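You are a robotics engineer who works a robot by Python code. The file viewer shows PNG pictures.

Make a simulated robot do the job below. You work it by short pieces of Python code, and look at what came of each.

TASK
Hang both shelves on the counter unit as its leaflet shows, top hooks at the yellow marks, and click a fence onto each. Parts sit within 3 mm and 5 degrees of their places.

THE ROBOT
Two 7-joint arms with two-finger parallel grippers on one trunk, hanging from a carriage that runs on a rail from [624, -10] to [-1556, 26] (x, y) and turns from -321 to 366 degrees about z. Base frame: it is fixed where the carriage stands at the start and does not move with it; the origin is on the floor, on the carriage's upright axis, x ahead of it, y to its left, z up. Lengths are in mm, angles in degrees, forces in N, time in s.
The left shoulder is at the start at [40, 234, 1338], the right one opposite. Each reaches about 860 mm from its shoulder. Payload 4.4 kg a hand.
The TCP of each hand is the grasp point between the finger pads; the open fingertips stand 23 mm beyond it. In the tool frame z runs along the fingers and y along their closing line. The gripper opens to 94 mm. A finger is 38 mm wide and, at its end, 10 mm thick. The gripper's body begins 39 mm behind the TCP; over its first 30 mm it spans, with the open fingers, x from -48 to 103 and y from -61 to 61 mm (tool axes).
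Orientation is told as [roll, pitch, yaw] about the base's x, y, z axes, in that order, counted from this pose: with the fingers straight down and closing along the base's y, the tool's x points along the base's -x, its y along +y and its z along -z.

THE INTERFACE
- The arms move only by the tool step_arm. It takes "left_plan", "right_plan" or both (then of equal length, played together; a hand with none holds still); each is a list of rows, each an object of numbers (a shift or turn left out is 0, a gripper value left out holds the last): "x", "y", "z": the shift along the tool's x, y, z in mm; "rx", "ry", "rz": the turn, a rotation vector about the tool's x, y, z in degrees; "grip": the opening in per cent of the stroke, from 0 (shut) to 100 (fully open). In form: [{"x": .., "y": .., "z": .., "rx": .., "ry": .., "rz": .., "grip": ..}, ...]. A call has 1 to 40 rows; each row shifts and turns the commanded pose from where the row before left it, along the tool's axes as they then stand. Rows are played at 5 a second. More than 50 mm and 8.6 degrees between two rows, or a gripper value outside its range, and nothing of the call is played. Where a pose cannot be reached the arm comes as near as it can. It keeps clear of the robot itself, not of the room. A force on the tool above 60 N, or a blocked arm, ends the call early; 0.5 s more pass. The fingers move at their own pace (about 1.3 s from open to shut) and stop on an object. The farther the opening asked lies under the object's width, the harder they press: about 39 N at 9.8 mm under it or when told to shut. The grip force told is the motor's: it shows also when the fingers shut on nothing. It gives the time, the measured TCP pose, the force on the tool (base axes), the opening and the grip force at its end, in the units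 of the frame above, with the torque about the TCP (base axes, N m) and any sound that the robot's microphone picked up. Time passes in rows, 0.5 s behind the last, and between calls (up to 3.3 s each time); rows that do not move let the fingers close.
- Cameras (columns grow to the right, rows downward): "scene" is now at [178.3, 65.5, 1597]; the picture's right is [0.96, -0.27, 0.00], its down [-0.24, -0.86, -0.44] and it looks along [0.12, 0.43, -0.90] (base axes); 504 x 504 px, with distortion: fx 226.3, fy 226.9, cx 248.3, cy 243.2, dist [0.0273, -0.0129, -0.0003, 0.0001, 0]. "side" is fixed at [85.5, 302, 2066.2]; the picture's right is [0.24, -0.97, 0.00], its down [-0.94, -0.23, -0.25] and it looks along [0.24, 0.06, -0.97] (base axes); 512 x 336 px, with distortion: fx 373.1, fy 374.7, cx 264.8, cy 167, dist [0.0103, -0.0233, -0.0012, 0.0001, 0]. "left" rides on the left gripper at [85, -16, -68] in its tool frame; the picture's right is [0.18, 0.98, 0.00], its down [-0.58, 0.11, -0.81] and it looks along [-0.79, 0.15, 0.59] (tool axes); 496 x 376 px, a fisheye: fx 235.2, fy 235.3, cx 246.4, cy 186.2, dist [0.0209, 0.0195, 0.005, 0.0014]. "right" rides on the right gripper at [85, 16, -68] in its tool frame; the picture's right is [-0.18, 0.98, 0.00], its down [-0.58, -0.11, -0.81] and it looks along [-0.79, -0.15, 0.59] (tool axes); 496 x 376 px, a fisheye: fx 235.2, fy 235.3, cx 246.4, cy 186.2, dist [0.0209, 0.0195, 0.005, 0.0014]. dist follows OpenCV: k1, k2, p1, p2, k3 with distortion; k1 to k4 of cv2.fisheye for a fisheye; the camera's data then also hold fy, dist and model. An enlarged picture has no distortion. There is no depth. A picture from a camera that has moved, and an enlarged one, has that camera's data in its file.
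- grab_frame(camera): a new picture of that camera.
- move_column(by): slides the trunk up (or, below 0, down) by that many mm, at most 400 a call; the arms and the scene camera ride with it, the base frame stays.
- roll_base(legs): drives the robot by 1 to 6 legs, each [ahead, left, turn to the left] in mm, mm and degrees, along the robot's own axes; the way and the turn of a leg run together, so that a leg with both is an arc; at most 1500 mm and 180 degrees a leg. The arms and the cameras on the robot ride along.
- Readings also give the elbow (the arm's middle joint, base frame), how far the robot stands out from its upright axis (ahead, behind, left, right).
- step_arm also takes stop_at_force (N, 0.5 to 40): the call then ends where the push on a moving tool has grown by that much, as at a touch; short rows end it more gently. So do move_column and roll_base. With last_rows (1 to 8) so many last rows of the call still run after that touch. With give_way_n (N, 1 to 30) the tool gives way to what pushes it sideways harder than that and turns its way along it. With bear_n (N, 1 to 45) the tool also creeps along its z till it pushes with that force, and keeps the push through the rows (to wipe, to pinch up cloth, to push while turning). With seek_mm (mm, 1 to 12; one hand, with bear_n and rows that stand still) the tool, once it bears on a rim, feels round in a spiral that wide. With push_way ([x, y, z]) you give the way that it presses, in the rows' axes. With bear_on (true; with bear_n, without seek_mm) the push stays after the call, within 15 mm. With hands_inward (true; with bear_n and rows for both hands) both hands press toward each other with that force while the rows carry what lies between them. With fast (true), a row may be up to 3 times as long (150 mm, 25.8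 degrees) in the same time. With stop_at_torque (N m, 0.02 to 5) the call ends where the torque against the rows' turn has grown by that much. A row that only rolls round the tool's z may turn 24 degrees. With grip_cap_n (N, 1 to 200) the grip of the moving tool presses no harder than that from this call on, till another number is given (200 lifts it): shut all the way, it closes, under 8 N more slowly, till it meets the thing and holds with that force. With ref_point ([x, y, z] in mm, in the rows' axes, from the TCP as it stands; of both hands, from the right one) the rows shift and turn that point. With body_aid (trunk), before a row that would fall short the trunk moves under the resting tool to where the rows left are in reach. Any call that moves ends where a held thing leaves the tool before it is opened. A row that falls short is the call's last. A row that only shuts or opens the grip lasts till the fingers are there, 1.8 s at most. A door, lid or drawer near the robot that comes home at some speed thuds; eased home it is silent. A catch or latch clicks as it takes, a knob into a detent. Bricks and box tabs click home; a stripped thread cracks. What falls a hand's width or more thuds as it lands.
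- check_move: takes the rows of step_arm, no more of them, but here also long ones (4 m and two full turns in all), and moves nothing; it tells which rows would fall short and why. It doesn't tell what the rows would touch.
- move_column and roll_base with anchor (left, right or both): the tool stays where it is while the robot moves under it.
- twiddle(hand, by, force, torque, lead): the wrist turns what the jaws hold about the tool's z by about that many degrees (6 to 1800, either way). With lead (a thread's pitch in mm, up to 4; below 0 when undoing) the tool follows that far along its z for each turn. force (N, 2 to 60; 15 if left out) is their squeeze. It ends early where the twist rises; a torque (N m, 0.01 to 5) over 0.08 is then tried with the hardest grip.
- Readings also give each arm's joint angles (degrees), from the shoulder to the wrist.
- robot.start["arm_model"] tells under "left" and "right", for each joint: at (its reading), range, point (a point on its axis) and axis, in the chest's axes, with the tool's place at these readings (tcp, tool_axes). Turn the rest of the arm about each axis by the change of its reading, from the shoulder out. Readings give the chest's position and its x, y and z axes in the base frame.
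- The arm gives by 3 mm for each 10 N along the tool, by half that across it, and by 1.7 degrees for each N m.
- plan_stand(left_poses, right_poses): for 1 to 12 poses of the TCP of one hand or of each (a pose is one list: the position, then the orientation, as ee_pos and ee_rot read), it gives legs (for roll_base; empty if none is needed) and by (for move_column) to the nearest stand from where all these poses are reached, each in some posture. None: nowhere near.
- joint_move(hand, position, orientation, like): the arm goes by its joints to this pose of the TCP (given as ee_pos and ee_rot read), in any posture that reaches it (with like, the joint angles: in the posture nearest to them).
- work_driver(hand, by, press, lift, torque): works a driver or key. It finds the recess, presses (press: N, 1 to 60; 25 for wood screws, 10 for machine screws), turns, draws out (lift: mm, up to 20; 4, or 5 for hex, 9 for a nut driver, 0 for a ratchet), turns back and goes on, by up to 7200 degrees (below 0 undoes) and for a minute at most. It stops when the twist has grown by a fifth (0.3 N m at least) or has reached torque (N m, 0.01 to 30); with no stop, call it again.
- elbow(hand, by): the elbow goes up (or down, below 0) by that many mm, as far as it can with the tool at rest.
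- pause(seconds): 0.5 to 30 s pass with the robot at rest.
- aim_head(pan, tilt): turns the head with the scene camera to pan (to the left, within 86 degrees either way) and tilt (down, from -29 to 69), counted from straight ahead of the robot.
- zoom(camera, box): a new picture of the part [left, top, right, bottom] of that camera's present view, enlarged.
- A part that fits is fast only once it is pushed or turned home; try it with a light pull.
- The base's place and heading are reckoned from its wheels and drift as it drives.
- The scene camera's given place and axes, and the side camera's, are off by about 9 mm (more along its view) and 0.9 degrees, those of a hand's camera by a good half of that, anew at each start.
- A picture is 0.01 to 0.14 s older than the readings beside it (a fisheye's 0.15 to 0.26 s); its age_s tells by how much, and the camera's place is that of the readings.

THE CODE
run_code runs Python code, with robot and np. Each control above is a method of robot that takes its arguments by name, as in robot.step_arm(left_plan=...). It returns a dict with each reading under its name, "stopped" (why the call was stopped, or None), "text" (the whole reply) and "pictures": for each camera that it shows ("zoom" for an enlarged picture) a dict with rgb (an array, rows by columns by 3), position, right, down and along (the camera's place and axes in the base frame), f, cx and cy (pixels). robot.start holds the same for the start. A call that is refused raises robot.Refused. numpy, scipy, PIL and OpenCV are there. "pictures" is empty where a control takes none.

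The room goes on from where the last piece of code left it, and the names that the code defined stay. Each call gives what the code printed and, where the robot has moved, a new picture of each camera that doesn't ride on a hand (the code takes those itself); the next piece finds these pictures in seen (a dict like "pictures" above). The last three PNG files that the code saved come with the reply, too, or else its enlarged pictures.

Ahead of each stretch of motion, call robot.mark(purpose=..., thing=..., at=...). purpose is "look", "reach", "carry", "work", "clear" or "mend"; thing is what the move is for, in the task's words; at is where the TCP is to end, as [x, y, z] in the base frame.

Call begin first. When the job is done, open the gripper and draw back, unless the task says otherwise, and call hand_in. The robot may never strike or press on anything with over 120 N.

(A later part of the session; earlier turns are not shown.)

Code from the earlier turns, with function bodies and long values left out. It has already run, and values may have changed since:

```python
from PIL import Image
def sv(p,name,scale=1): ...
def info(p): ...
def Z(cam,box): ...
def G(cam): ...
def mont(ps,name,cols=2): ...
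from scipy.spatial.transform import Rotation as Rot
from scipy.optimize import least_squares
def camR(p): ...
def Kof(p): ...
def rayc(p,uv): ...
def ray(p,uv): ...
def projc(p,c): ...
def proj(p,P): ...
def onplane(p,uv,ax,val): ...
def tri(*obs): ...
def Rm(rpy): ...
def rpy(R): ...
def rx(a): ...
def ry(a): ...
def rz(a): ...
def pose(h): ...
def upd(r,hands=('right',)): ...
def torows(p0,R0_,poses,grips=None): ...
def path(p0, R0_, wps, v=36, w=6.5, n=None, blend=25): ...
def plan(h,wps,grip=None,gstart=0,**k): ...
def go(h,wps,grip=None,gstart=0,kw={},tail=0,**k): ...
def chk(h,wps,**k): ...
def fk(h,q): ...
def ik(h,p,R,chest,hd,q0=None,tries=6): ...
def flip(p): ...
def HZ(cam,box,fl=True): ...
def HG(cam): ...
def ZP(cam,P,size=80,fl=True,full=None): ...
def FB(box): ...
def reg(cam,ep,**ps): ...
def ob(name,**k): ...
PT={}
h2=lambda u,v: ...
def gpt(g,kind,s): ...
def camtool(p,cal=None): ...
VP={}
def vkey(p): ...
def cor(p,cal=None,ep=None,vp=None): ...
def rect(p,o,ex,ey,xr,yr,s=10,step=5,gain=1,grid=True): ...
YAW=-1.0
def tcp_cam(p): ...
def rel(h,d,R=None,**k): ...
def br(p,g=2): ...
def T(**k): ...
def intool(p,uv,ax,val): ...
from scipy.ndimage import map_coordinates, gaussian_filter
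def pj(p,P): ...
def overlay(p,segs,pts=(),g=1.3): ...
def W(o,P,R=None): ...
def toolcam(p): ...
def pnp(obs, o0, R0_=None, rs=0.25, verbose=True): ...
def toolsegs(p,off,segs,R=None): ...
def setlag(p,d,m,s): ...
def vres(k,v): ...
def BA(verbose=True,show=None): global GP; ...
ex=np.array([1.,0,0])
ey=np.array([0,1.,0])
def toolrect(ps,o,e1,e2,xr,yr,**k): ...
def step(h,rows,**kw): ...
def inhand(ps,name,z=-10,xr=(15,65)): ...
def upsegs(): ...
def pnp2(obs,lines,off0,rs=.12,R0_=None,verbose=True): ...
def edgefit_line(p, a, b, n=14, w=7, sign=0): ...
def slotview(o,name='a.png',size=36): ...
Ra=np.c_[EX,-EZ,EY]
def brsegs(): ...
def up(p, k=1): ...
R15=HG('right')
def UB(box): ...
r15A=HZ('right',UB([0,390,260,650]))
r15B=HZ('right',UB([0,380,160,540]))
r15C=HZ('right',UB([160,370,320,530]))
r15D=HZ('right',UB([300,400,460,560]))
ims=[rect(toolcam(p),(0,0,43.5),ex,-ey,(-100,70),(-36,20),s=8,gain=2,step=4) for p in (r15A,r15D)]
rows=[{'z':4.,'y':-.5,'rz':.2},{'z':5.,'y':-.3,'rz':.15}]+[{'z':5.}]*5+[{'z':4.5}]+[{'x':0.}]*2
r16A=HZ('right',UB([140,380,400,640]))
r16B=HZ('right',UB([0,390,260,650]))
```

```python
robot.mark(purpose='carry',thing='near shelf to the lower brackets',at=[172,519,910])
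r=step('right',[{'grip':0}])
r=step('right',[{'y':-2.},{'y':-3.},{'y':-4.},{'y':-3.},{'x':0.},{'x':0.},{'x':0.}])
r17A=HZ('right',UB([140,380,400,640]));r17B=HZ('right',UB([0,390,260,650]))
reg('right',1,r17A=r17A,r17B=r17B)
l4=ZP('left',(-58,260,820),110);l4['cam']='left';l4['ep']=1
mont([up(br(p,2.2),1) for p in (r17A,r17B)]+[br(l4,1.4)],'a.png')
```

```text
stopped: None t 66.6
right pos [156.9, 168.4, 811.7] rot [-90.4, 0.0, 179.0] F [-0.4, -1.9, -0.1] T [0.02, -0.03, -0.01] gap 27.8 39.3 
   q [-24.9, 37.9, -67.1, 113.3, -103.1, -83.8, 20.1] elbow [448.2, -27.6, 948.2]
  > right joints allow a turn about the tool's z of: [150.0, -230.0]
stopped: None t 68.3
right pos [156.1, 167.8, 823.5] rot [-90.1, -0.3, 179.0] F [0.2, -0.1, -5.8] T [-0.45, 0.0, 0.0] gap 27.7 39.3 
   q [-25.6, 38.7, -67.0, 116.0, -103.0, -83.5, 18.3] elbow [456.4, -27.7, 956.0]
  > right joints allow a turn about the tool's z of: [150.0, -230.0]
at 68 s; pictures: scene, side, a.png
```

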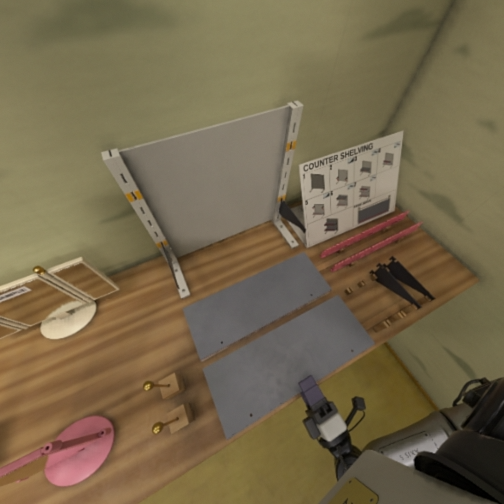

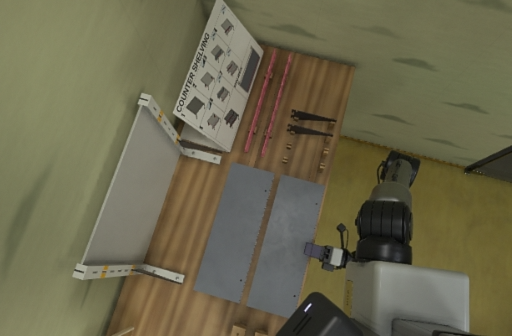

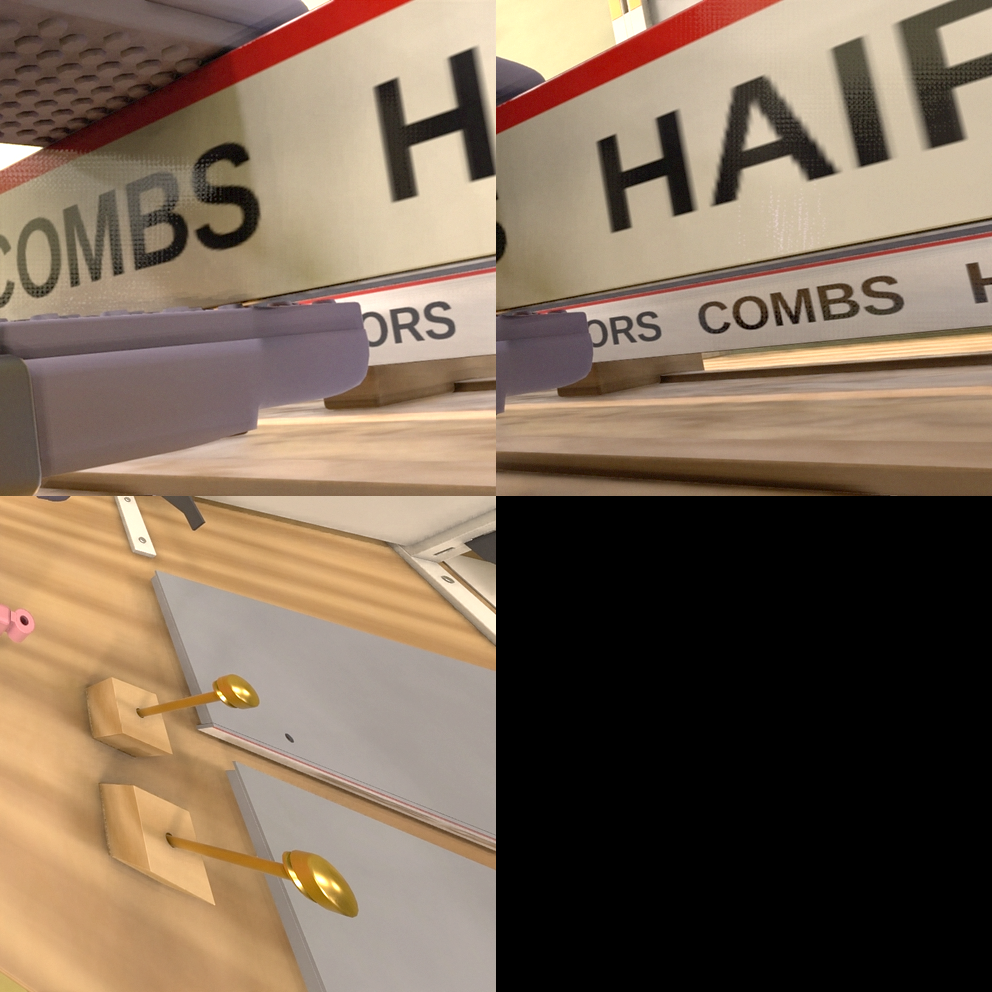

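```python
def tag(p,cam): p['cam']=cam;p['ep']=1;return p
def efit(items,o0,R0_,w=6,iters=3,rs=(3,3,3),ts=(10,10,10),verbose=True,step=8,minm=2.5):
    # items: (camera picture, segments in the model frame); returns origin, rotation
    o=np.array(o0,float);R=R0_.copy();gs=[gaussian_filter(p['rgb'].astype(float),(.9,.9,0)) for p,_ in items]
    for it in range(iters):
        meas=[];ww=w if it==0 else max(2.5,w/(1+it))
        for (p,segs),g in zip(items,gs):
            H,Wd=g.shape[:2]
            for a,b in segs:
                a=np.array(a,float);b=np.array(b,float);M=np.linspace(a,b,400);P=o+M@R.T;c=(P-p['position'])@camR(p);uv=pj(p,P)
                okk=np.where((c[:,2]>5)&(uv[:,0]>10)&(uv[:,0]<Wd-10)&(uv[:,1]>10)&(uv[:,1]<H-10))[0]
                if len(okk)<3: continue
                L=np.linalg.norm(uv[okk[-1]]-uv[okk[0]]);t=(uv[okk[-1]]-uv[okk[0]])/max(L,1e-6);nn=np.array([-t[1],t[0]])
                for i in okk[np.unique(np.linspace(0,len(okk)-1,int(L/step)+3).astype(int))[1:-1]]:
                    k=np.arange(-ww,ww+.01,.25);pr=0
                    for s in(-2,0,2):
                        Q=uv[i]+s*t+k[:,None]*nn;pr=pr+np.stack([map_coordinates(g[...,ch],[Q[:,1],Q[:,0]],order=1,mode='nearest') for ch in range(3)],1)/3
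                    m=gaussian_filter(np.linalg.norm(np.gradient(pr,.25,axis=0),axis=1),2);j=np.argmax(m)
                    if 0<j<len(k)-1 and m[j]>minm: meas.append((p,M[i],uv[i]+k[j]*nn,nn))
        groups={}
        for m in meas: groups.setdefault(id(m[0]),[]).append(m)
        G_=[(ms[0][0]['position'],camR(ms[0][0]),ms[0][0],np.array([m[1] for m in ms]),np.array([m[2] for m in ms]),np.array([m[3] for m in ms])) for ms in groups.values()]
        def f(x):
            Rr=Rot.from_rotvec(np.radians(x[3:])).as_matrix()@R0_;res=[]
            for pos,Rc,p,M,U,N in G_:
                c=(o0+x[:3]+M@Rr.T-pos)@Rc;uv=np.c_[p['f']*c[:,0]/c[:,2]+p['cx'],p['f']*c[:,1]/c[:,2]+p['cy']];res.append(((uv-U)*N).sum(1)/3)
            return np.r_[np.concatenate(res),x[:3]/ts,x[3:]/rs]
        s=least_squares(f,np.r_[o-o0,Rot.from_matrix(R@R0_.T).as_rotvec(degrees=True)],loss='cauchy',f_scale=.4)
        o=o0+s.x[:3];R=Rot.from_rotvec(np.radians(s.x[3:])).as_matrix()@R0_
    if verbose: print('fit',o,'rot',Rot.from_matrix(R).as_euler('xyz',degrees=True),'n',len(meas),'med px',np.median(np.abs(s.fun[:-6]))*3,'sd',np.sqrt(np.diag(np.linalg.inv(s.jac.T@s.jac))))
    return o,R
HW=217.
TOP=[((-HW,0,0),(HW,0,0)),((-HW,0,0),(-HW,-153,0)),((HW,0,0),(HW,-153,0)),((-HW,-153,0),(-60,-153,0)),((120,-153,0),(HW,-153,0))]
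def circ(c,r,n=10): 
    a=np.linspace(0,2*np.pi,n+1);P=np.c_[c[0]+r*np.cos(a),c[1]+r*np.sin(a),np.full(n+1,c[2])];return [(P[i],P[i+1]) for i in range(n)]
SHSEG=np.array(TOP+circ((-150,-138,0),3.2)+circ((150,-138,0),3.2),float)
def shelfpics(o,R,cams=('scene','side'),sz={'scene':84,'side':110}):
    out=[]
    for c in cams:
        g=G(c)
        for s in(-1,1):
            p=ZP(c,o+R@[s*190,-76,0],int(sz[c]*1.3),full=g);out.append(tag(p,c))
    return out
o0=np.array([159.5,326.3,836]);ps=shelfpics(o0,rz(YAW))+[l4]
oS,RS=efit([(cor(p),SHSEG[:5]) for p in ps],o0,rz(YAW),w=8)
mont([overlay(cor(p),W(oS,SHSEG,RS)) for p in ps],'a.png',3)
tp,tR=pose('right');print('in tool',tR.T@(oS-tp))
```

```text
fit [158.27 325.71 835.17] rot [-1.   -0.59 -1.08] n 358 med px 0.17461153985197148 sd [0.23 0.18 0.94 0.68 0.14 0.06]
in tool [ -0.65 -11.39 157.94]
at 68 s; pictures: a.png
```

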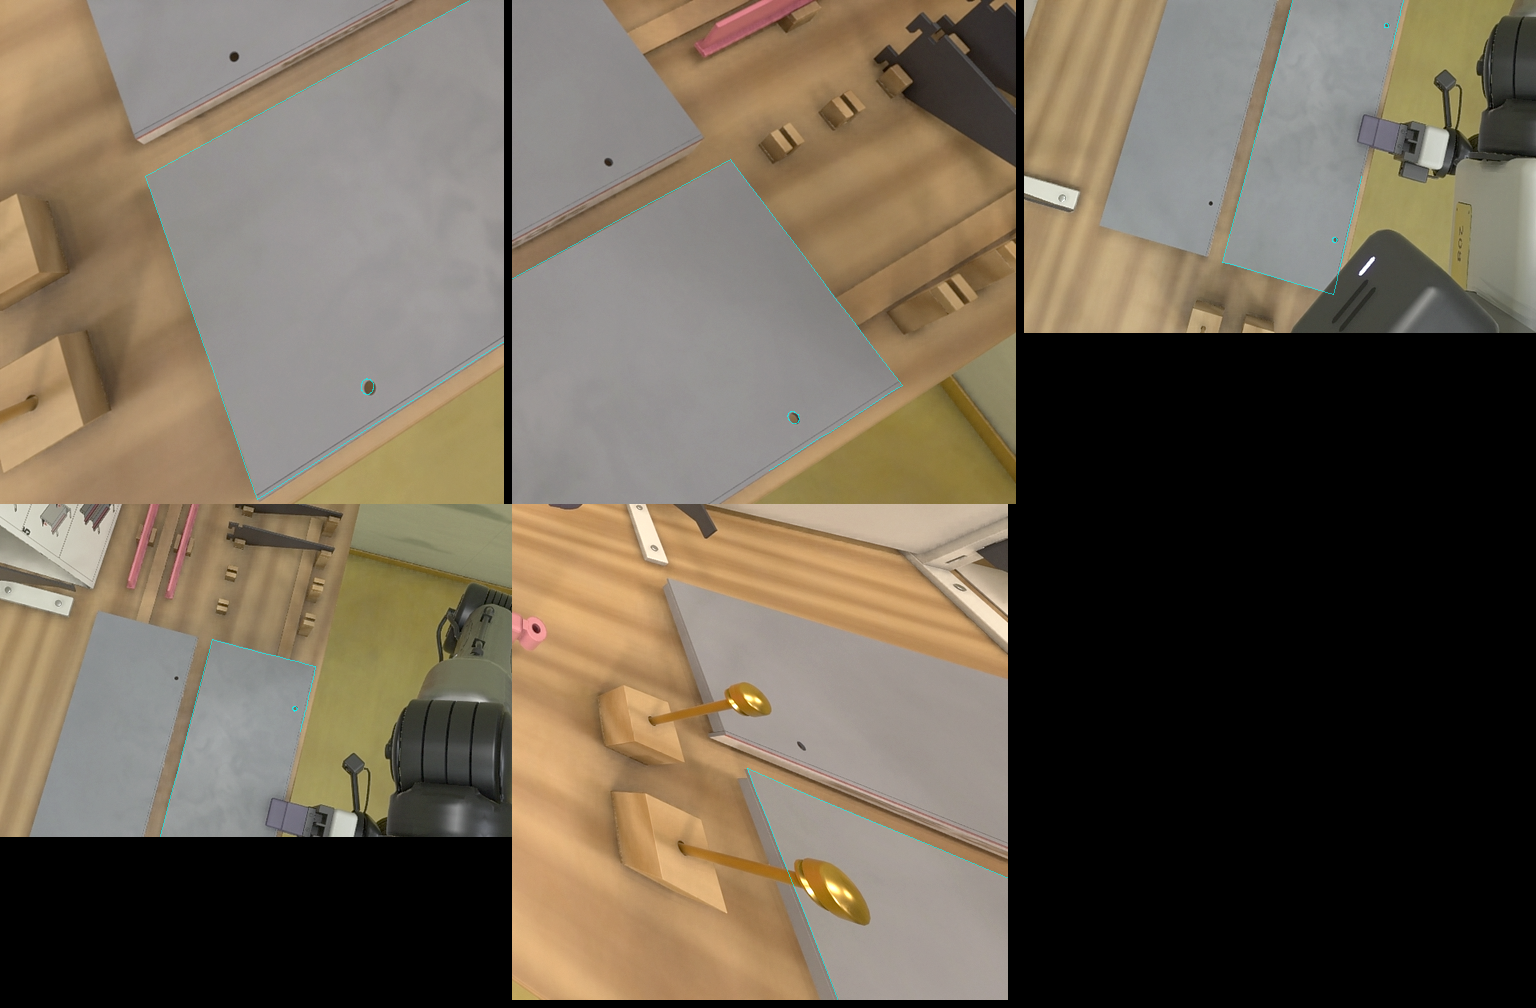

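```python
p,R=pose('right')
Rc=rx(0.6)@Ra
wps=[(p+[0,0,75],Rc),((165,300,948),Rc),((172.6,503,948),Rc)]
chk('right',wps,v=30,blend=50)
r=go('right',wps[:2],v=30,blend=50)
```

```text
every row is in reach
stopped: None t 70.7
right pos [165.3, 299.8, 948.6] rot [-90.5, 0.1, 179.1] F [0.1, -0.5, -6.6] T [-0.48, -0.02, -0.01] gap 27.7 38.6 
   q [-14.9, 44.0, -55.8, 139.0, -80.0, -74.2, -4.0] elbow [474.0, 42.3, 956.7]
  > right joints allow a turn about the tool's z of: [180.0, -170.0]
at 71 s; pictures: scene, side
```

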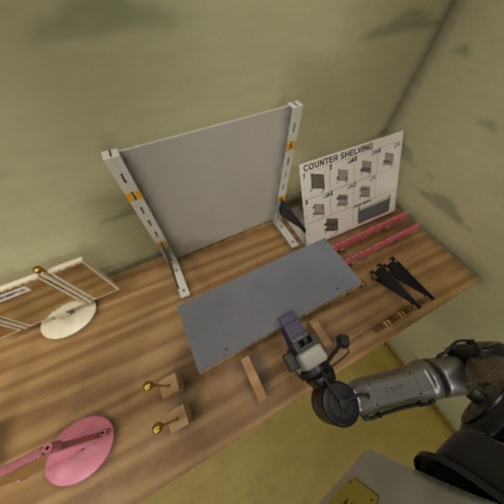

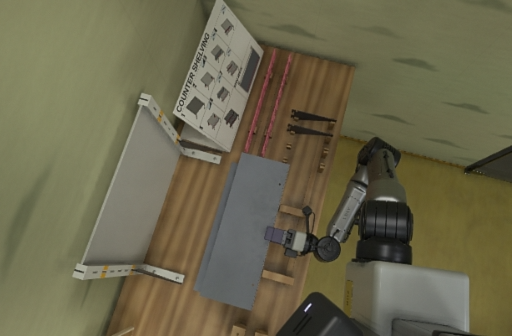

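```python
r=go('right',wps[2:],v=28,tail=2)
R18=HG('right')
Image.fromarray(up(br(R18,1.5),3)).resize((752,992),Image.LANCZOS).save('a.png')
tp,tR=pose('right');o0=tp+tR@[-.65,-11.4,157.9]
ps=shelfpics(o0,rz(YAW))+[tag(ZP('left',(-42,600,950),70),'left')]
oS,RS=efit([(cor(p),SHSEG[:5]) for p in ps],o0,rz(YAW),w=8)
mont([overlay(cor(p),W(oS,SHSEG,RS)) for p in ps],'b.png',3);print('in tool',tR.T@(oS-tp))
```

```text
stopped: None t 73.3
right pos [173.6, 504.2, 947.9] rot [-90.7, 0.1, 178.7] F [-0.8, 0.7, -5.0] T [-0.43, -0.04, 0.02] gap 27.7 39.7 
   q [9.6, 40.9, -46.5, 120.1, -54.2, -61.8, -4.2] elbow [446.4, 167.9, 952.0]
  > right joints allow a turn about the tool's z of: [250.0, -190.0]
fit [176.12 660.46 962.2 ] rot [ 1.12 -0.75 -1.63] n 353 med px 0.3419116712774502 sd [0.33 0.49 0.63 0.19 0.18 0.13]
in tool [ -1.   -12.39 156.44]
at 73 s; pictures: scene, side, a.png, b.png
```

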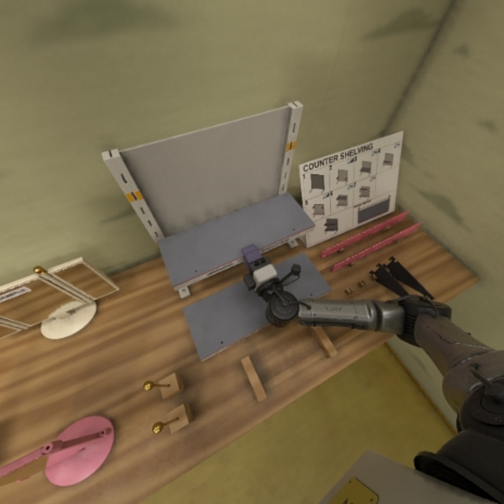

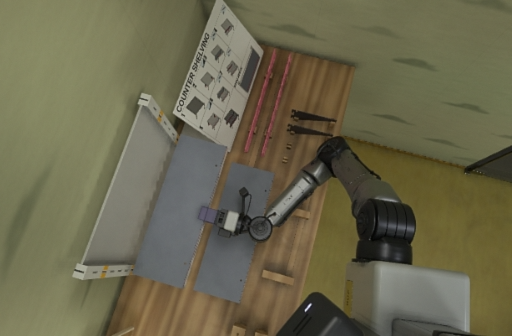

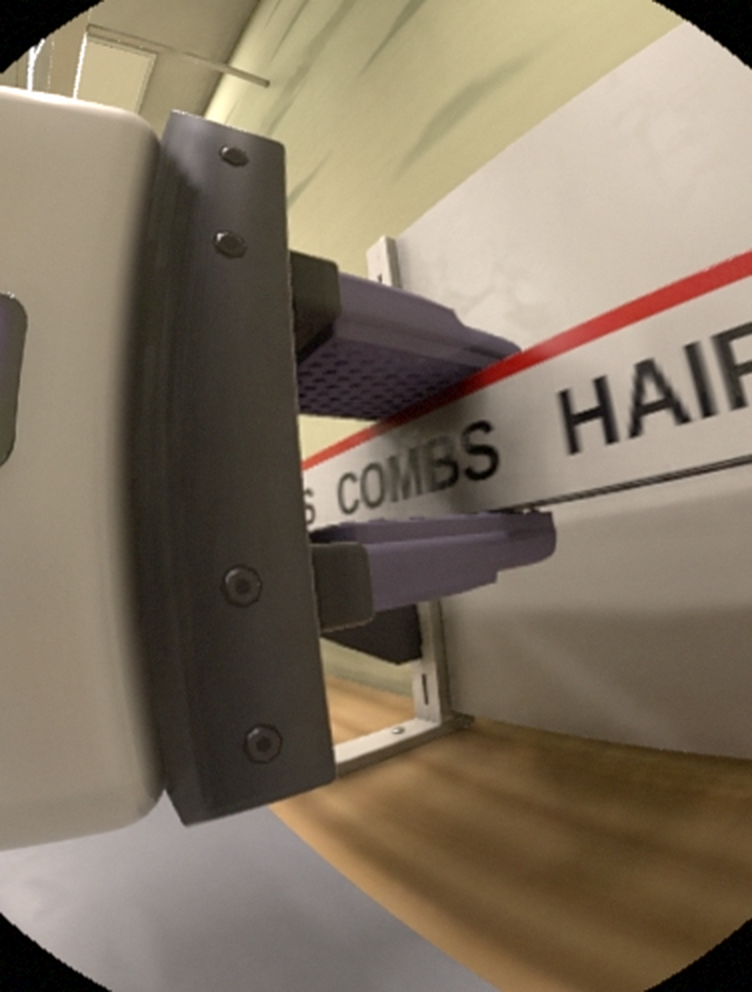

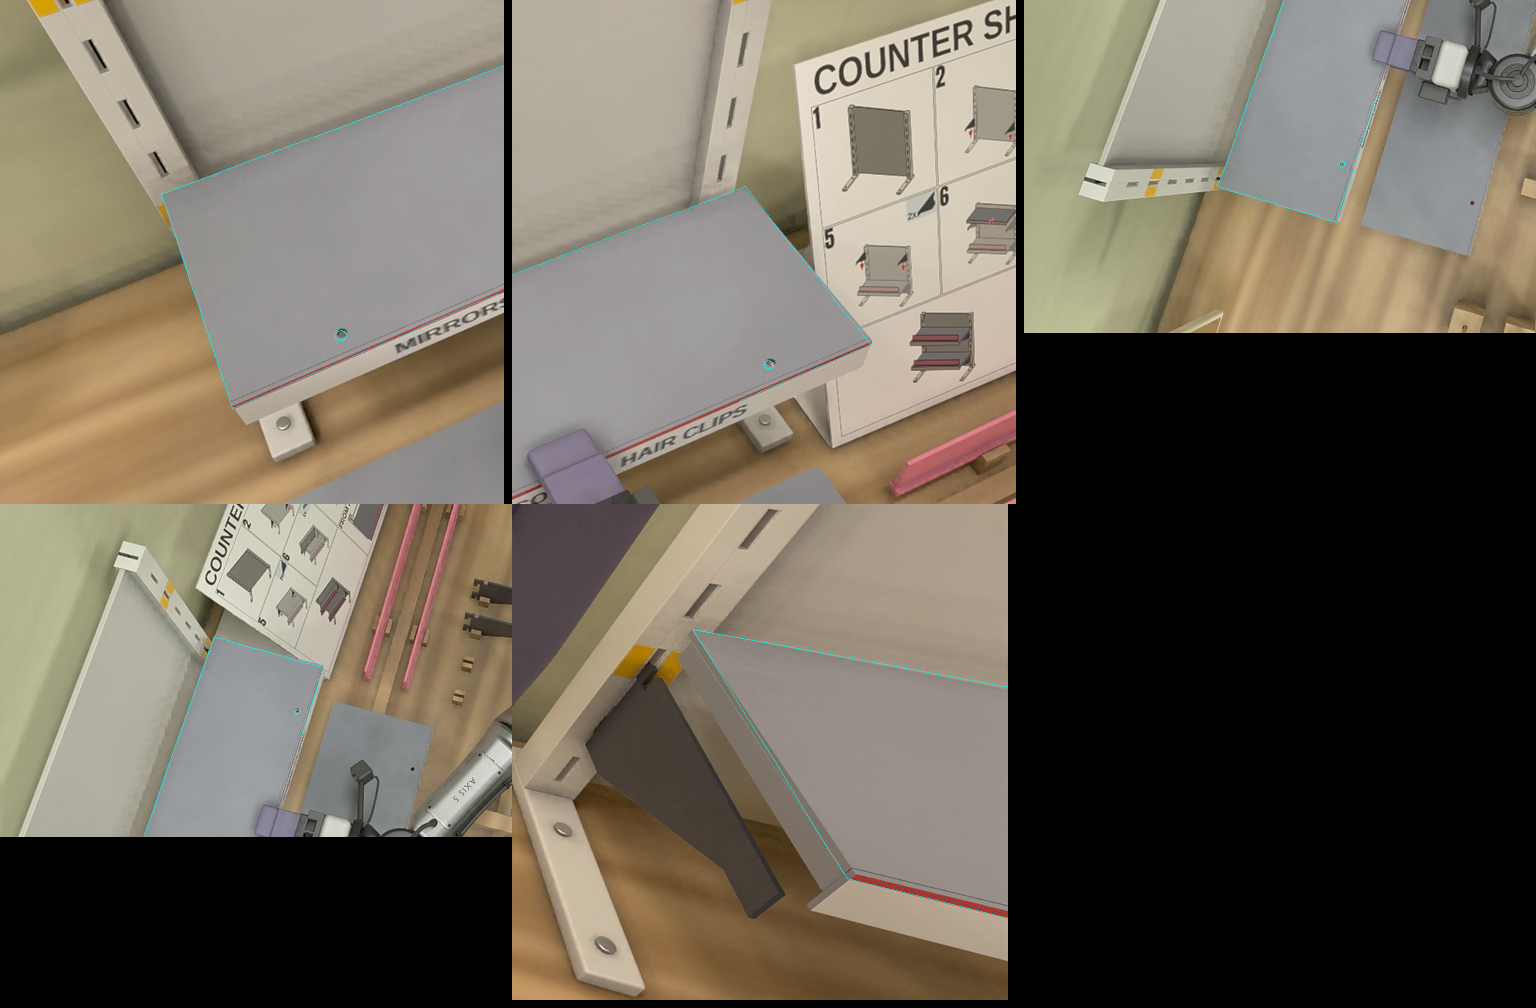

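```python
def shelfzooms(o,R):
    gS=G('scene');gD=G('side');gL=G('left');c=lambda x,y:o+R@[x,y,0]
    return [tag(ZP('scene',c(-205,5),42,full=gS),'scene'),tag(ZP('scene',c(205,5),42,full=gS),'scene'),tag(ZP('scene',c(-185,-145),42,full=gS),'scene'),tag(ZP('scene',c(185,-145),42,full=gS),'scene'),
     tag(ZP('side',c(-205,5),56,full=gD),'side'),tag(ZP('side',c(205,5),56,full=gD),'side'),tag(ZP('side',c(-185,-145),56,full=gD),'side'),tag(ZP('side',c(185,-145),56,full=gD),'side'),
     tag(ZP('left',c(-215,-5)+[0,0,-15],42,full=gL),'left'),tag(ZP('left',c(-210,-150)+[0,0,-15],42,full=gL),'left')]
zs=shelfzooms(oS,RS)
UP=np.concatenate([W(PT['ULlo'],upsegs()),W(PT['URlo'],upsegs()),W(PT['ULlo'],brsegs()),W(PT['URlo'],brsegs())])
def showz(zs,o,R):
    ims=[overlay(cor(p),np.concatenate([W(o,SHSEG,R),UP])) for p in zs]
    mont(ims[:4],'a.png');mont(ims[4:8],'b.png');mont(ims[8:],'c.png')
oS,RS=efit([(cor(p),SHSEG) for p in zs],oS,RS,w=9)
showz(zs,oS,RS);print([VP.get(vkey(p)) for p in (zs[0],zs[8])],zs[0]['position'],zs[8]['position'])
```

```text
fit [176.08 660.11 963.07] rot [ 1.4  -0.79 -1.66] n 496 med px 0.4100430569141454 sd [0.09 0.16 0.26 0.11 0.07 0.04]
[None, None] [  16.4  225.5 1506. ] [-354.5  223.7 1268.5]
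at 73 s; pictures: a.png, b.png, c.png
```

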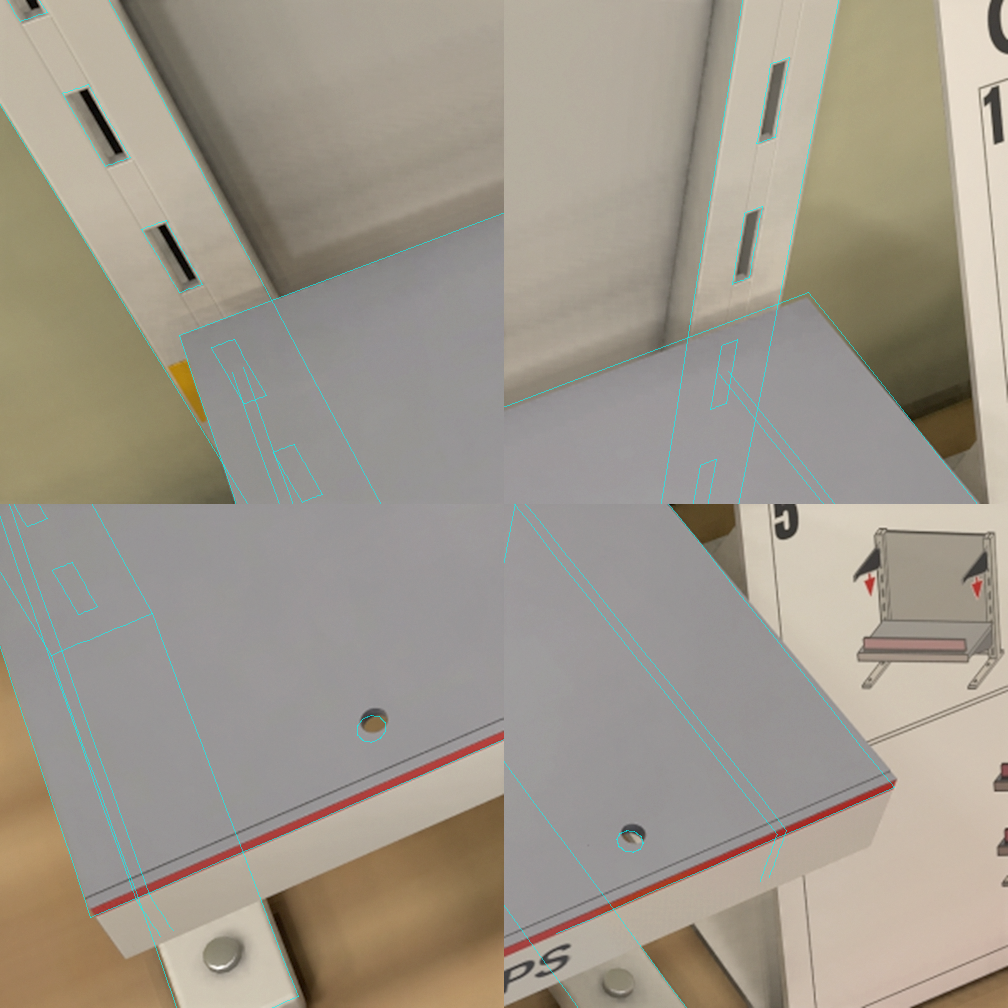

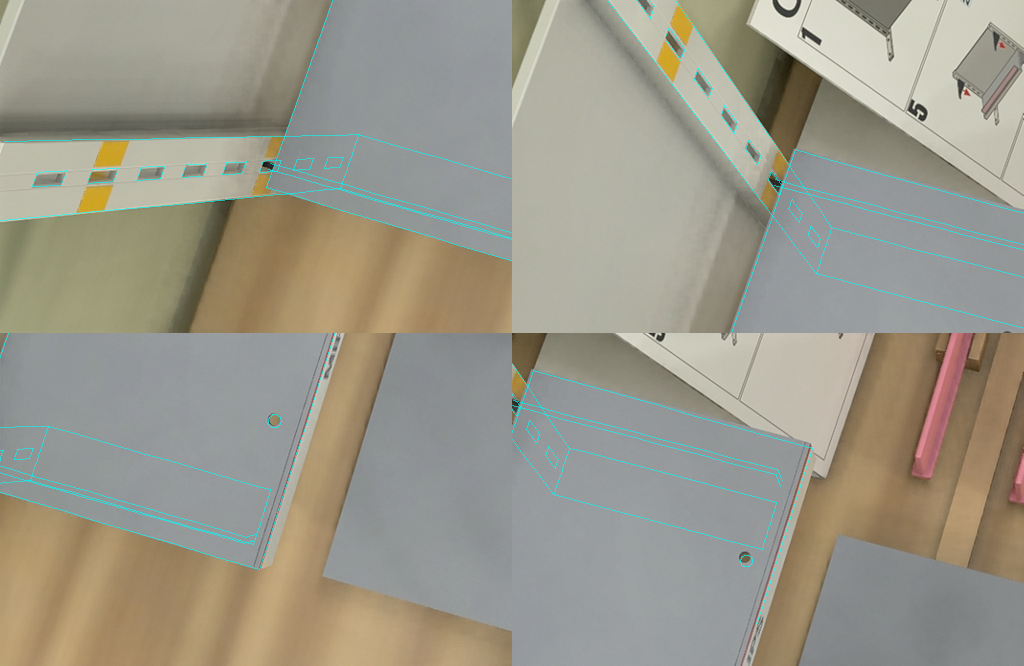

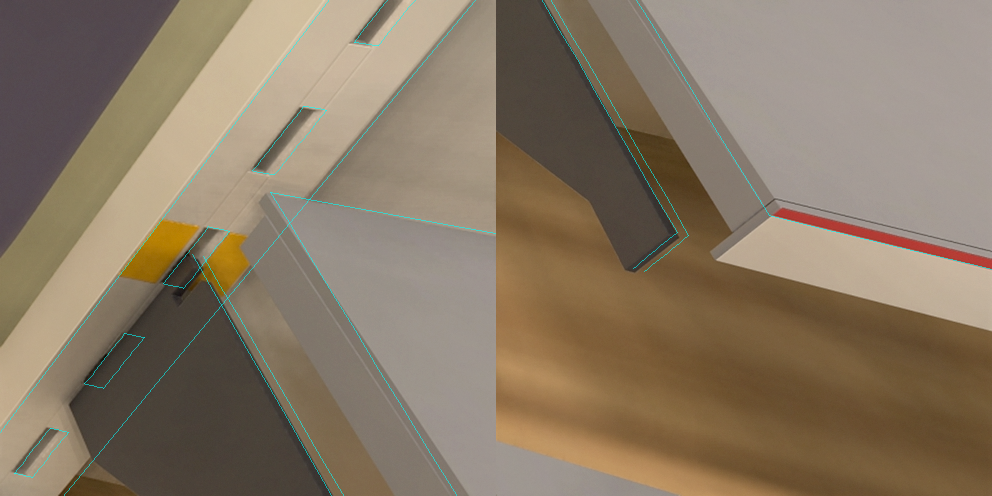

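```python
OU=(PT['ULlo']+PT['URlo'])/2;v=PT['URlo']-PT['ULlo'];YAW=np.degrees(np.arctan2(v[1],v[0]));RU=rz(YAW);EX=RU[:,0];EY=RU[:,1];print(OU,YAW,np.linalg.norm(v))
def U(x,y,z): return OU+RU@np.array([x,y,z],float)
def locfit(fixed,obj,o0,R0_,verbose=True,rp=(3,3,3),tp_=(20,20,20)):
    # fixed: (pic,uv,unit-frame point); obj: (pic,uv,model point). Result in the unit's frame.
    keys=sorted({vkey(p) for p,_,_ in fixed+obj});C={id(p):cor(p) for p,_,_ in fixed+obj}
    def wrap(p,uv): h,w=p['rgb'].shape[:2];return np.array([uv[0]%w,uv[1]%h])
    def f(x):
        R=Rot.from_rotvec(np.radians(x[3:6])).as_matrix()@R0_;V=x[6:].reshape(-1,6);res=[]
        for p,uv,P in [(p,uv,U(*m)) for p,uv,m in fixed]+[(p,uv,o0+x[:3]+R@np.array(m,float)) for p,uv,m in obj]:
            q=C[id(p)];v=V[keys.index(vkey(p))];Rc=Rot.from_rotvec(np.radians(v[3:])).as_matrix()@camR(q);c=Rc.T@(P-q['position']-v[:3])
            res+=list((np.array([p['f']*c[0]/c[2]+p['cx'],p['f']*c[1]/c[2]+p['cy']])-wrap(p,uv))/1.2)
        return np.r_[res,x[:3]/tp_,x[3:6]/rp,(V/[1.2,1.2,1.2,.08,.08,.08]).ravel()]
    s=least_squares(f,np.zeros(6+6*len(keys)),loss='soft_l1',f_scale=2)
    o=o0+s.x[:3];R=Rot.from_rotvec(np.radians(s.x[3:6])).as_matrix()@R0_;sd=np.sqrt(np.diag(np.linalg.inv(s.jac.T@s.jac)))[:6]
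    if verbose: print('unit frame',RU.T@(o-OU),'rot',Rot.from_matrix(RU.T@R).as_euler('xyz',degrees=True),'sd',sd,'\nres',(s.fun[:2*len(fixed+obj)]*1.2).round().astype(int).tolist())
    return o,R
z=zs
fx=[(z[0],(174,258),(-210,0,50)),(z[0],(98,127),(-210,0,100)),(z[1],(748,246),(210,0,50)),(z[1],(774,101),(210,0,100)),(z[2],(223,952),(-210,-110,-125.5)),(z[3],(618,981),(210,-110,-125.5)),
(z[4],(234,168),(-210,0,50)),(z[4],(194,171),(-210,0,100)),(z[4],(102,176),(-210,0,200)),(z[5],(752,151),(210,0,50)),(z[5],(729,118),(210,0,100)),(z[8],(285,140),(-210,0,50)),(z[8],(37,451),(-210,0,-100))]
ob_=[(z[0],(182,335),(-HW,0,0)),(z[1],(808,296),(HW,0,0)),(z[2],(373,721),(-150,-138,0)),(z[2],(88,909),(-HW,-153,0)),(z[2],(125,958),(-HW,-153,-28)),(z[3],(633,833),(150,-138,0)),(z[3],(896,780),(HW,-153,0)),(z[3],(875,846),(HW,-153,-28)),
(z[4],(268,187),(-HW,0,0)),(z[5],(795,149),(HW,0,0)),(z[6],(274,421),(-150,-138,0)),(z[7],(745,557),(150,-138,0)),(z[8],(269,192),(-HW,0,0)),(z[9],(779,207),(-HW,-153,0)),(z[9],(717,260),(-HW,-153,-28))]
oS,RS=locfit(fx,ob_,oS,RS)
tp,tR=pose('right');print('in tool',tR.T@(oS-tp),rpy(tR))
```

```text
[175.   677.44 919.66] -1.0428050425728457 420.2461107345631
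unit frame [  1.66 -17.35  42.52] rot [-0.4  -0.41 -0.48] sd [0.18 0.26 0.38 0.13 0.08 0.05] 
res [1, -1, 1, -1, -1, -1, -1, 0, -2, 1, 0, 1, 0, 0, 0, -1, 0, 0, 0, 1, 0, 1, 0, 0, 1, 1, 0, 1, 0, 0, -1, -1, 1, 0, 1, 1, 1, 0, 2, -1, -4, 1, -1, 0, 0, 0, 0, -1, 0, 0, 0, 0, 2, 0, -2, 0]
in tool [ -0.77 -12.37 156.05] [-90.7   0.1 178.7]
at 73 s; pictures: none, as the robot has not moved
```

```python
def objmove(h,o,R,o1,R1,**k):
    p,Q=pose(h);D=R1@R.T;return go(h,[(o1+D@(p-o),D@Q)],**k)
o1=U(0,-2.3,33);R1=RU@rx(-.3)
r=objmove('right',oS,RS,o1,R1,n=4,tail=2)
zs=shelfzooms(o1,R1);showz(zs,o1,R1)
```

```text
stopped: None t 75.1
right pos [175.0, 519.5, 938.6] rot [-90.9, -0.2, 179.2] F [0.6, -0.5, -6.1] T [-0.48, 0.02, 0.01] gap 27.8 38.7 
   q [10.8, 40.1, -46.2, 116.6, -54.4, -59.3, -2.1] elbow [439.8, 174.4, 948.2]
  > right joints allow a turn about the tool's z of: [260.0, -190.0]
at 75 s; pictures: scene, side, a.png, b.png, c.png
```

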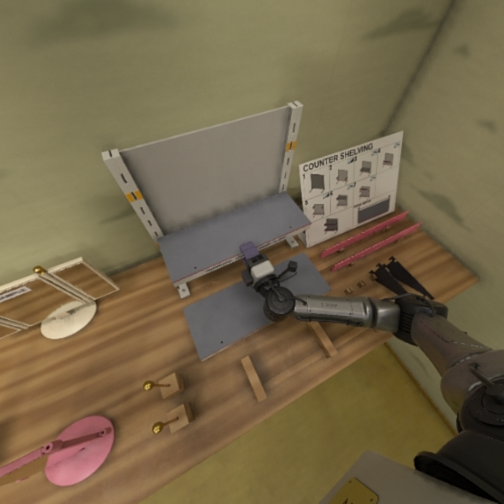

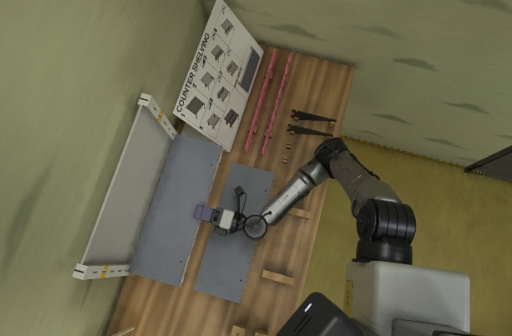

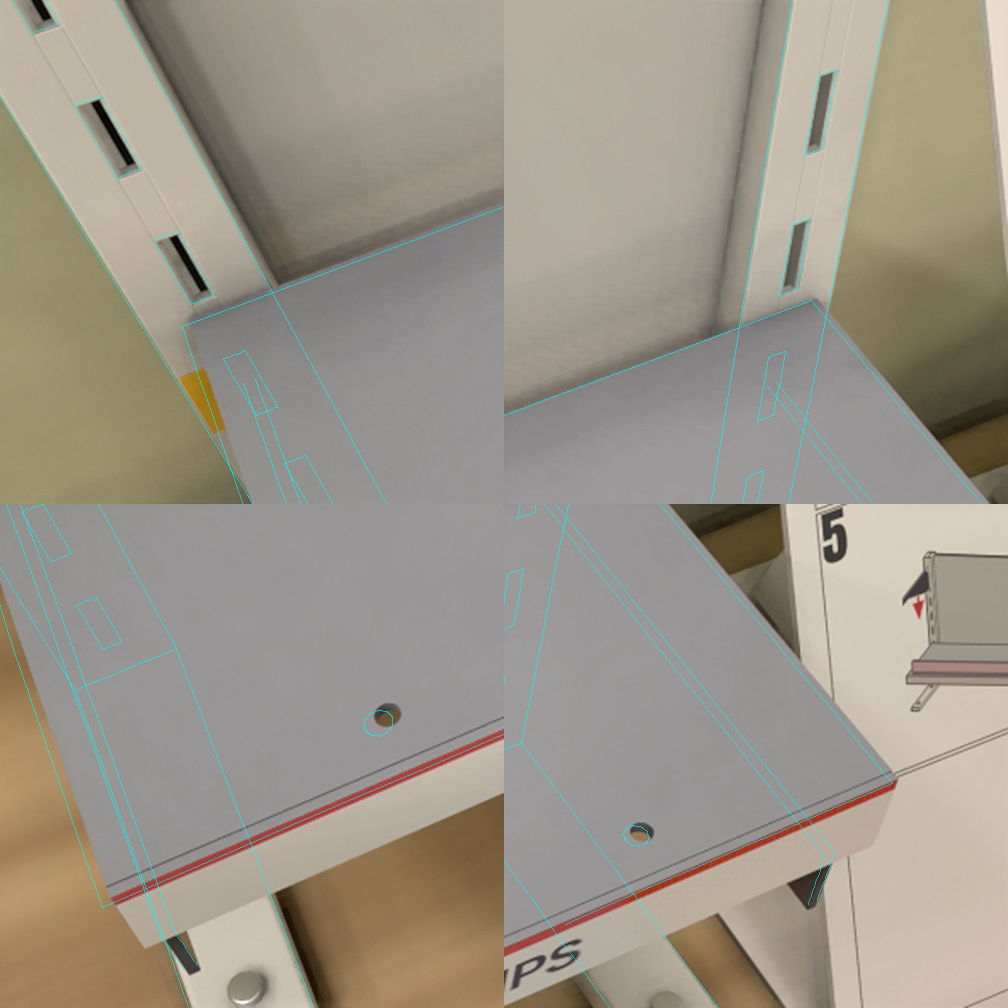

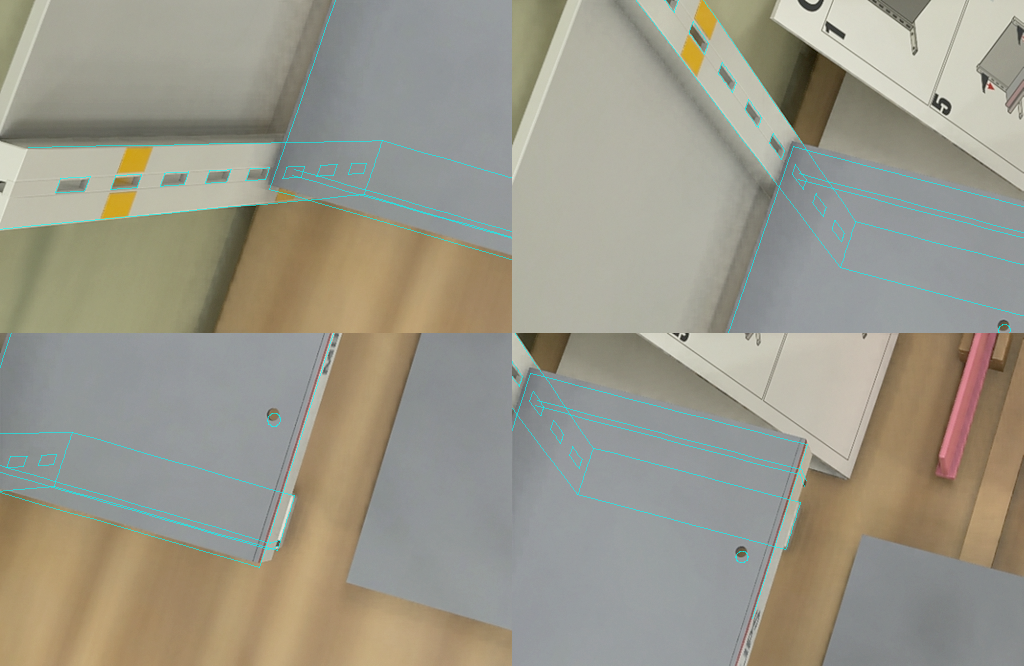

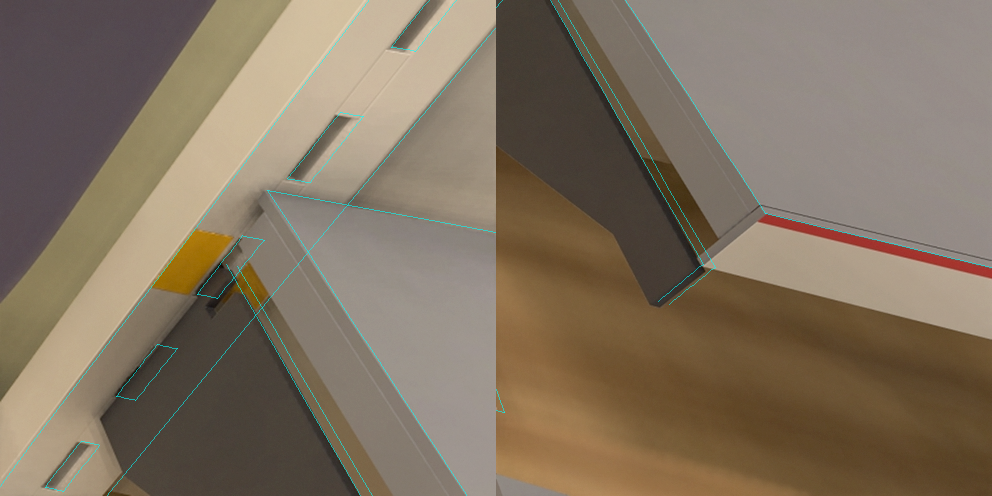

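```python
z=zs
fx=[(z[0],(185,269),(-210,0,50)),(z[0],(109,138),(-210,0,100)),(z[1],(795,257),(210,0,50)),(z[1],(822,112),(210,0,100)),(z[2],(246,987),(-210,-110,-125.5)),
(z[4],(258,174),(-210,0,50)),(z[4],(218,177),(-210,0,100)),(z[4],(126,182),(-210,0,200)),(z[5],(776,145),(210,0,50)),(z[5],(752,112),(210,0,100)),(z[8],(320,148),(-210,0,50)),(z[8],(67,465),(-210,0,-100))]
ob_=[(z[0],(191,321),(-HW,0,0)),(z[1],(817,298),(HW,0,0)),(z[2],(387,715),(-150,-138,0)),(z[2],(110,896),(-HW,-153,0)),(z[2],(145,947),(-HW,-153,-28)),(z[3],(642,832),(150,-138,0)),(z[3],(898,779),(HW,-153,0)),(z[3],(876,844),(HW,-153,-28)),
(z[4],(269,183),(-HW,0,0)),(z[5],(793,141),(HW,0,0)),(z[6],(273,414),(-150,-138,0)),(z[7],(742,552),(150,-138,0)),(z[8],(266,187),(-HW,0,0)),(z[9],(765,213),(-HW,-153,0)),(z[9],(702,266),(-HW,-153,-28))]
oS,RS=locfit(fx,ob_,o1,R1)
tp,tR=pose('right');print('in tool',tR.T@(oS-tp),rpy(tR))
```

```text
unit frame [ 2.26 -1.24 32.25] rot [-0.5   0.05 -0.1 ] sd [0.18 0.27 0.41 0.14 0.08 0.05] 
res [1, -1, 1, -1, 0, 0, -1, 0, -1, 2, 0, 0, 0, -1, 0, -1, 0, 1, 1, 1, 0, 0, 0, 1, 1, -1, 1, 0, -1, 0, 0, 1, 1, 2, 0, -1, 1, -1, -3, 1, 0, 0, 0, 1, 0, 0, -1, 0, 1, 3, 0, -2, -1, -1]
in tool [ -0.   -10.85 156.87] [-90.9  -0.2 179.2]
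at 75 s; pictures: none, as the robot has not moved
```

```python
r=step('right',[{'x':-1.2,'z':-.6,'y':1.5},{'x':-1.0,'z':-.4,'y':2.},{'y':2.5},{'y':2.5},{'y':2.},{'x':0.},{'x':0.}],stop_at_force=4)
o1=U(0,-2.3,21.7);R1=RU@rx(-.5)
zs=shelfzooms(o1,R1);showz(zs,o1,R1)
```

```text
stopped: None t 76.7
right pos [173.8, 518.5, 929.2] rot [-90.8, -0.2, 179.3] F [-0.2, 0.6, -6.5] T [-0.48, 0.0, -0.02] gap 27.7 39.1 
   q [10.3, 39.4, -46.5, 115.3, -56.0, -58.7, -0.9] elbow [439.5, 168.2, 945.5]
  > right joints allow a turn about the tool's z of: [270.0, -190.0]
at 77 s; pictures: scene, side, a.png, b.png, c.png
```

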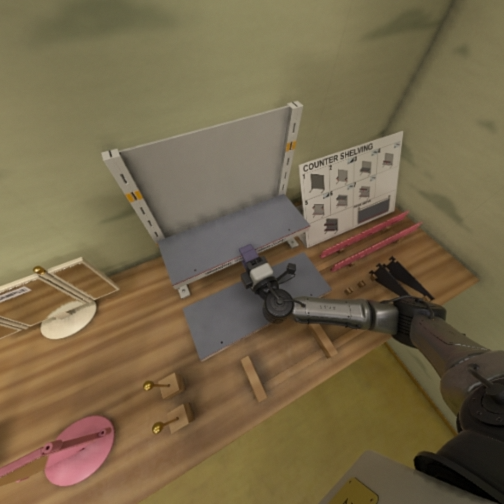

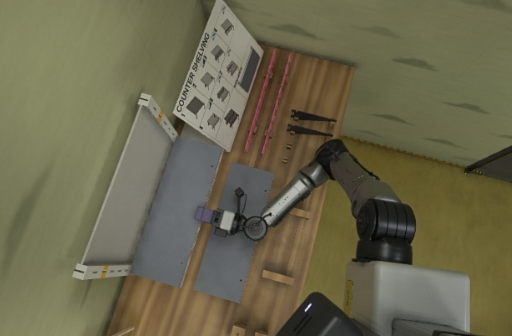

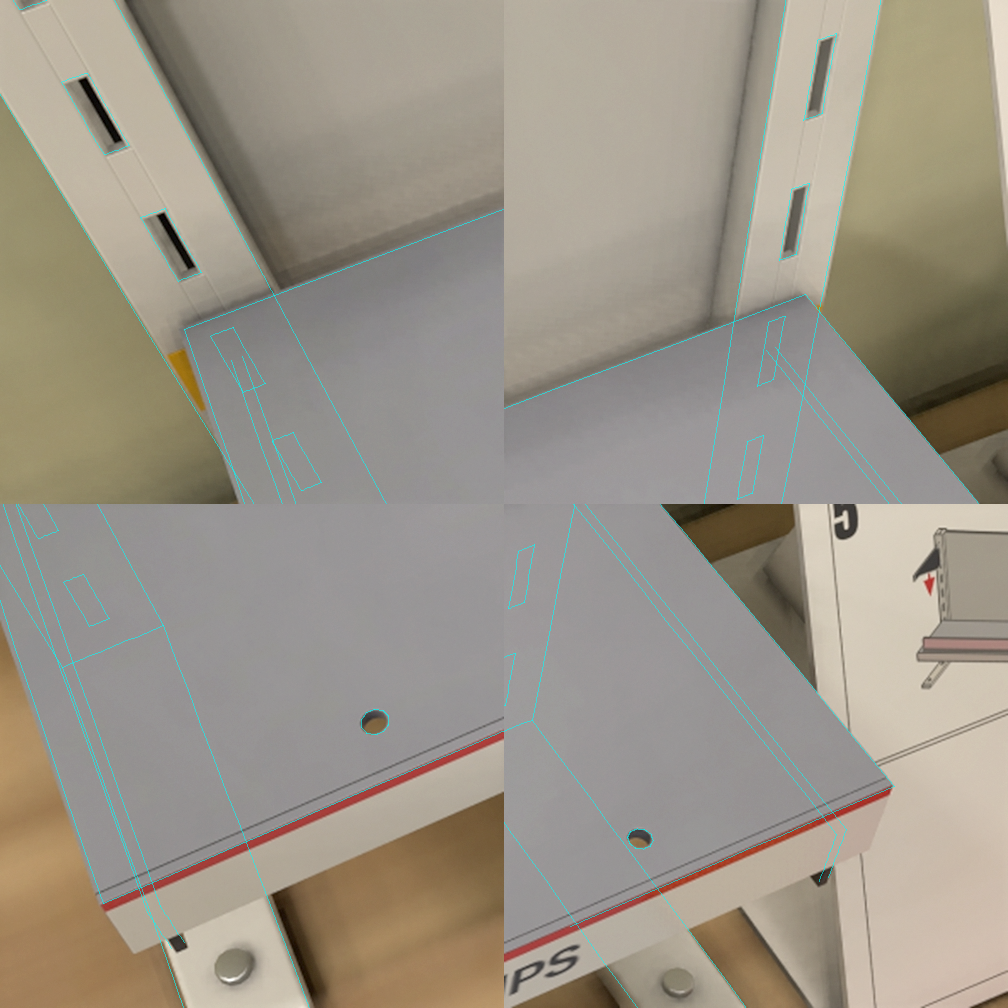

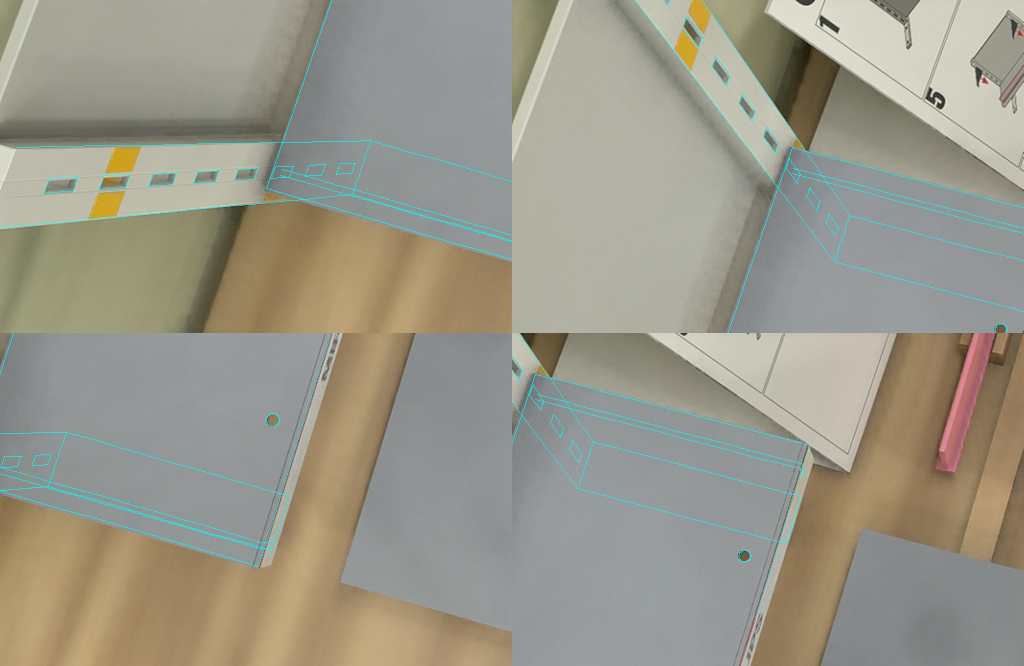

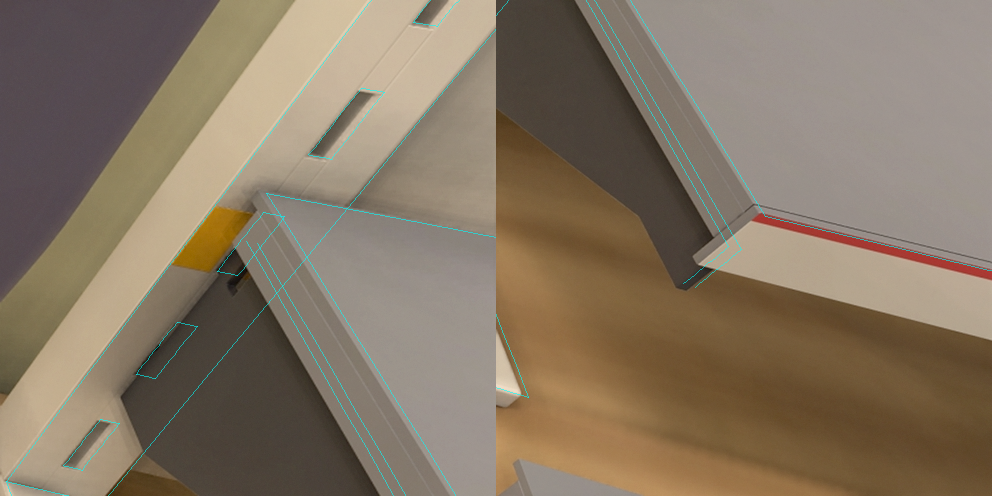

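```python
r=step('right',[{'y':2.5}]*4+[{'y':2.5,'rx':.3}]*4+[{'y':1.}]+[{'x':0.}]*2,stop_at_force=7)
o1=U(0,-2.3,5);R1=RU@rx(.7)
zs=shelfzooms(o1,R1);showz(zs,o1,R1)
```

```text
stopped: None t 79.1
right pos [171.7, 518.9, 908.5] rot [-91.9, 0.0, 179.1] F [-0.9, -0.7, -3.2] T [-0.46, -0.17, -0.08] gap 27.7 38.8 
   q [9.3, 38.1, -46.9, 111.4, -61.1, -57.4, 3.2] elbow [431.5, 162.7, 940.1]
  > right joints allow a turn about the tool's z of: [270.0, -190.0]
at 79 s; pictures: scene, side, a.png, b.png, c.png
```

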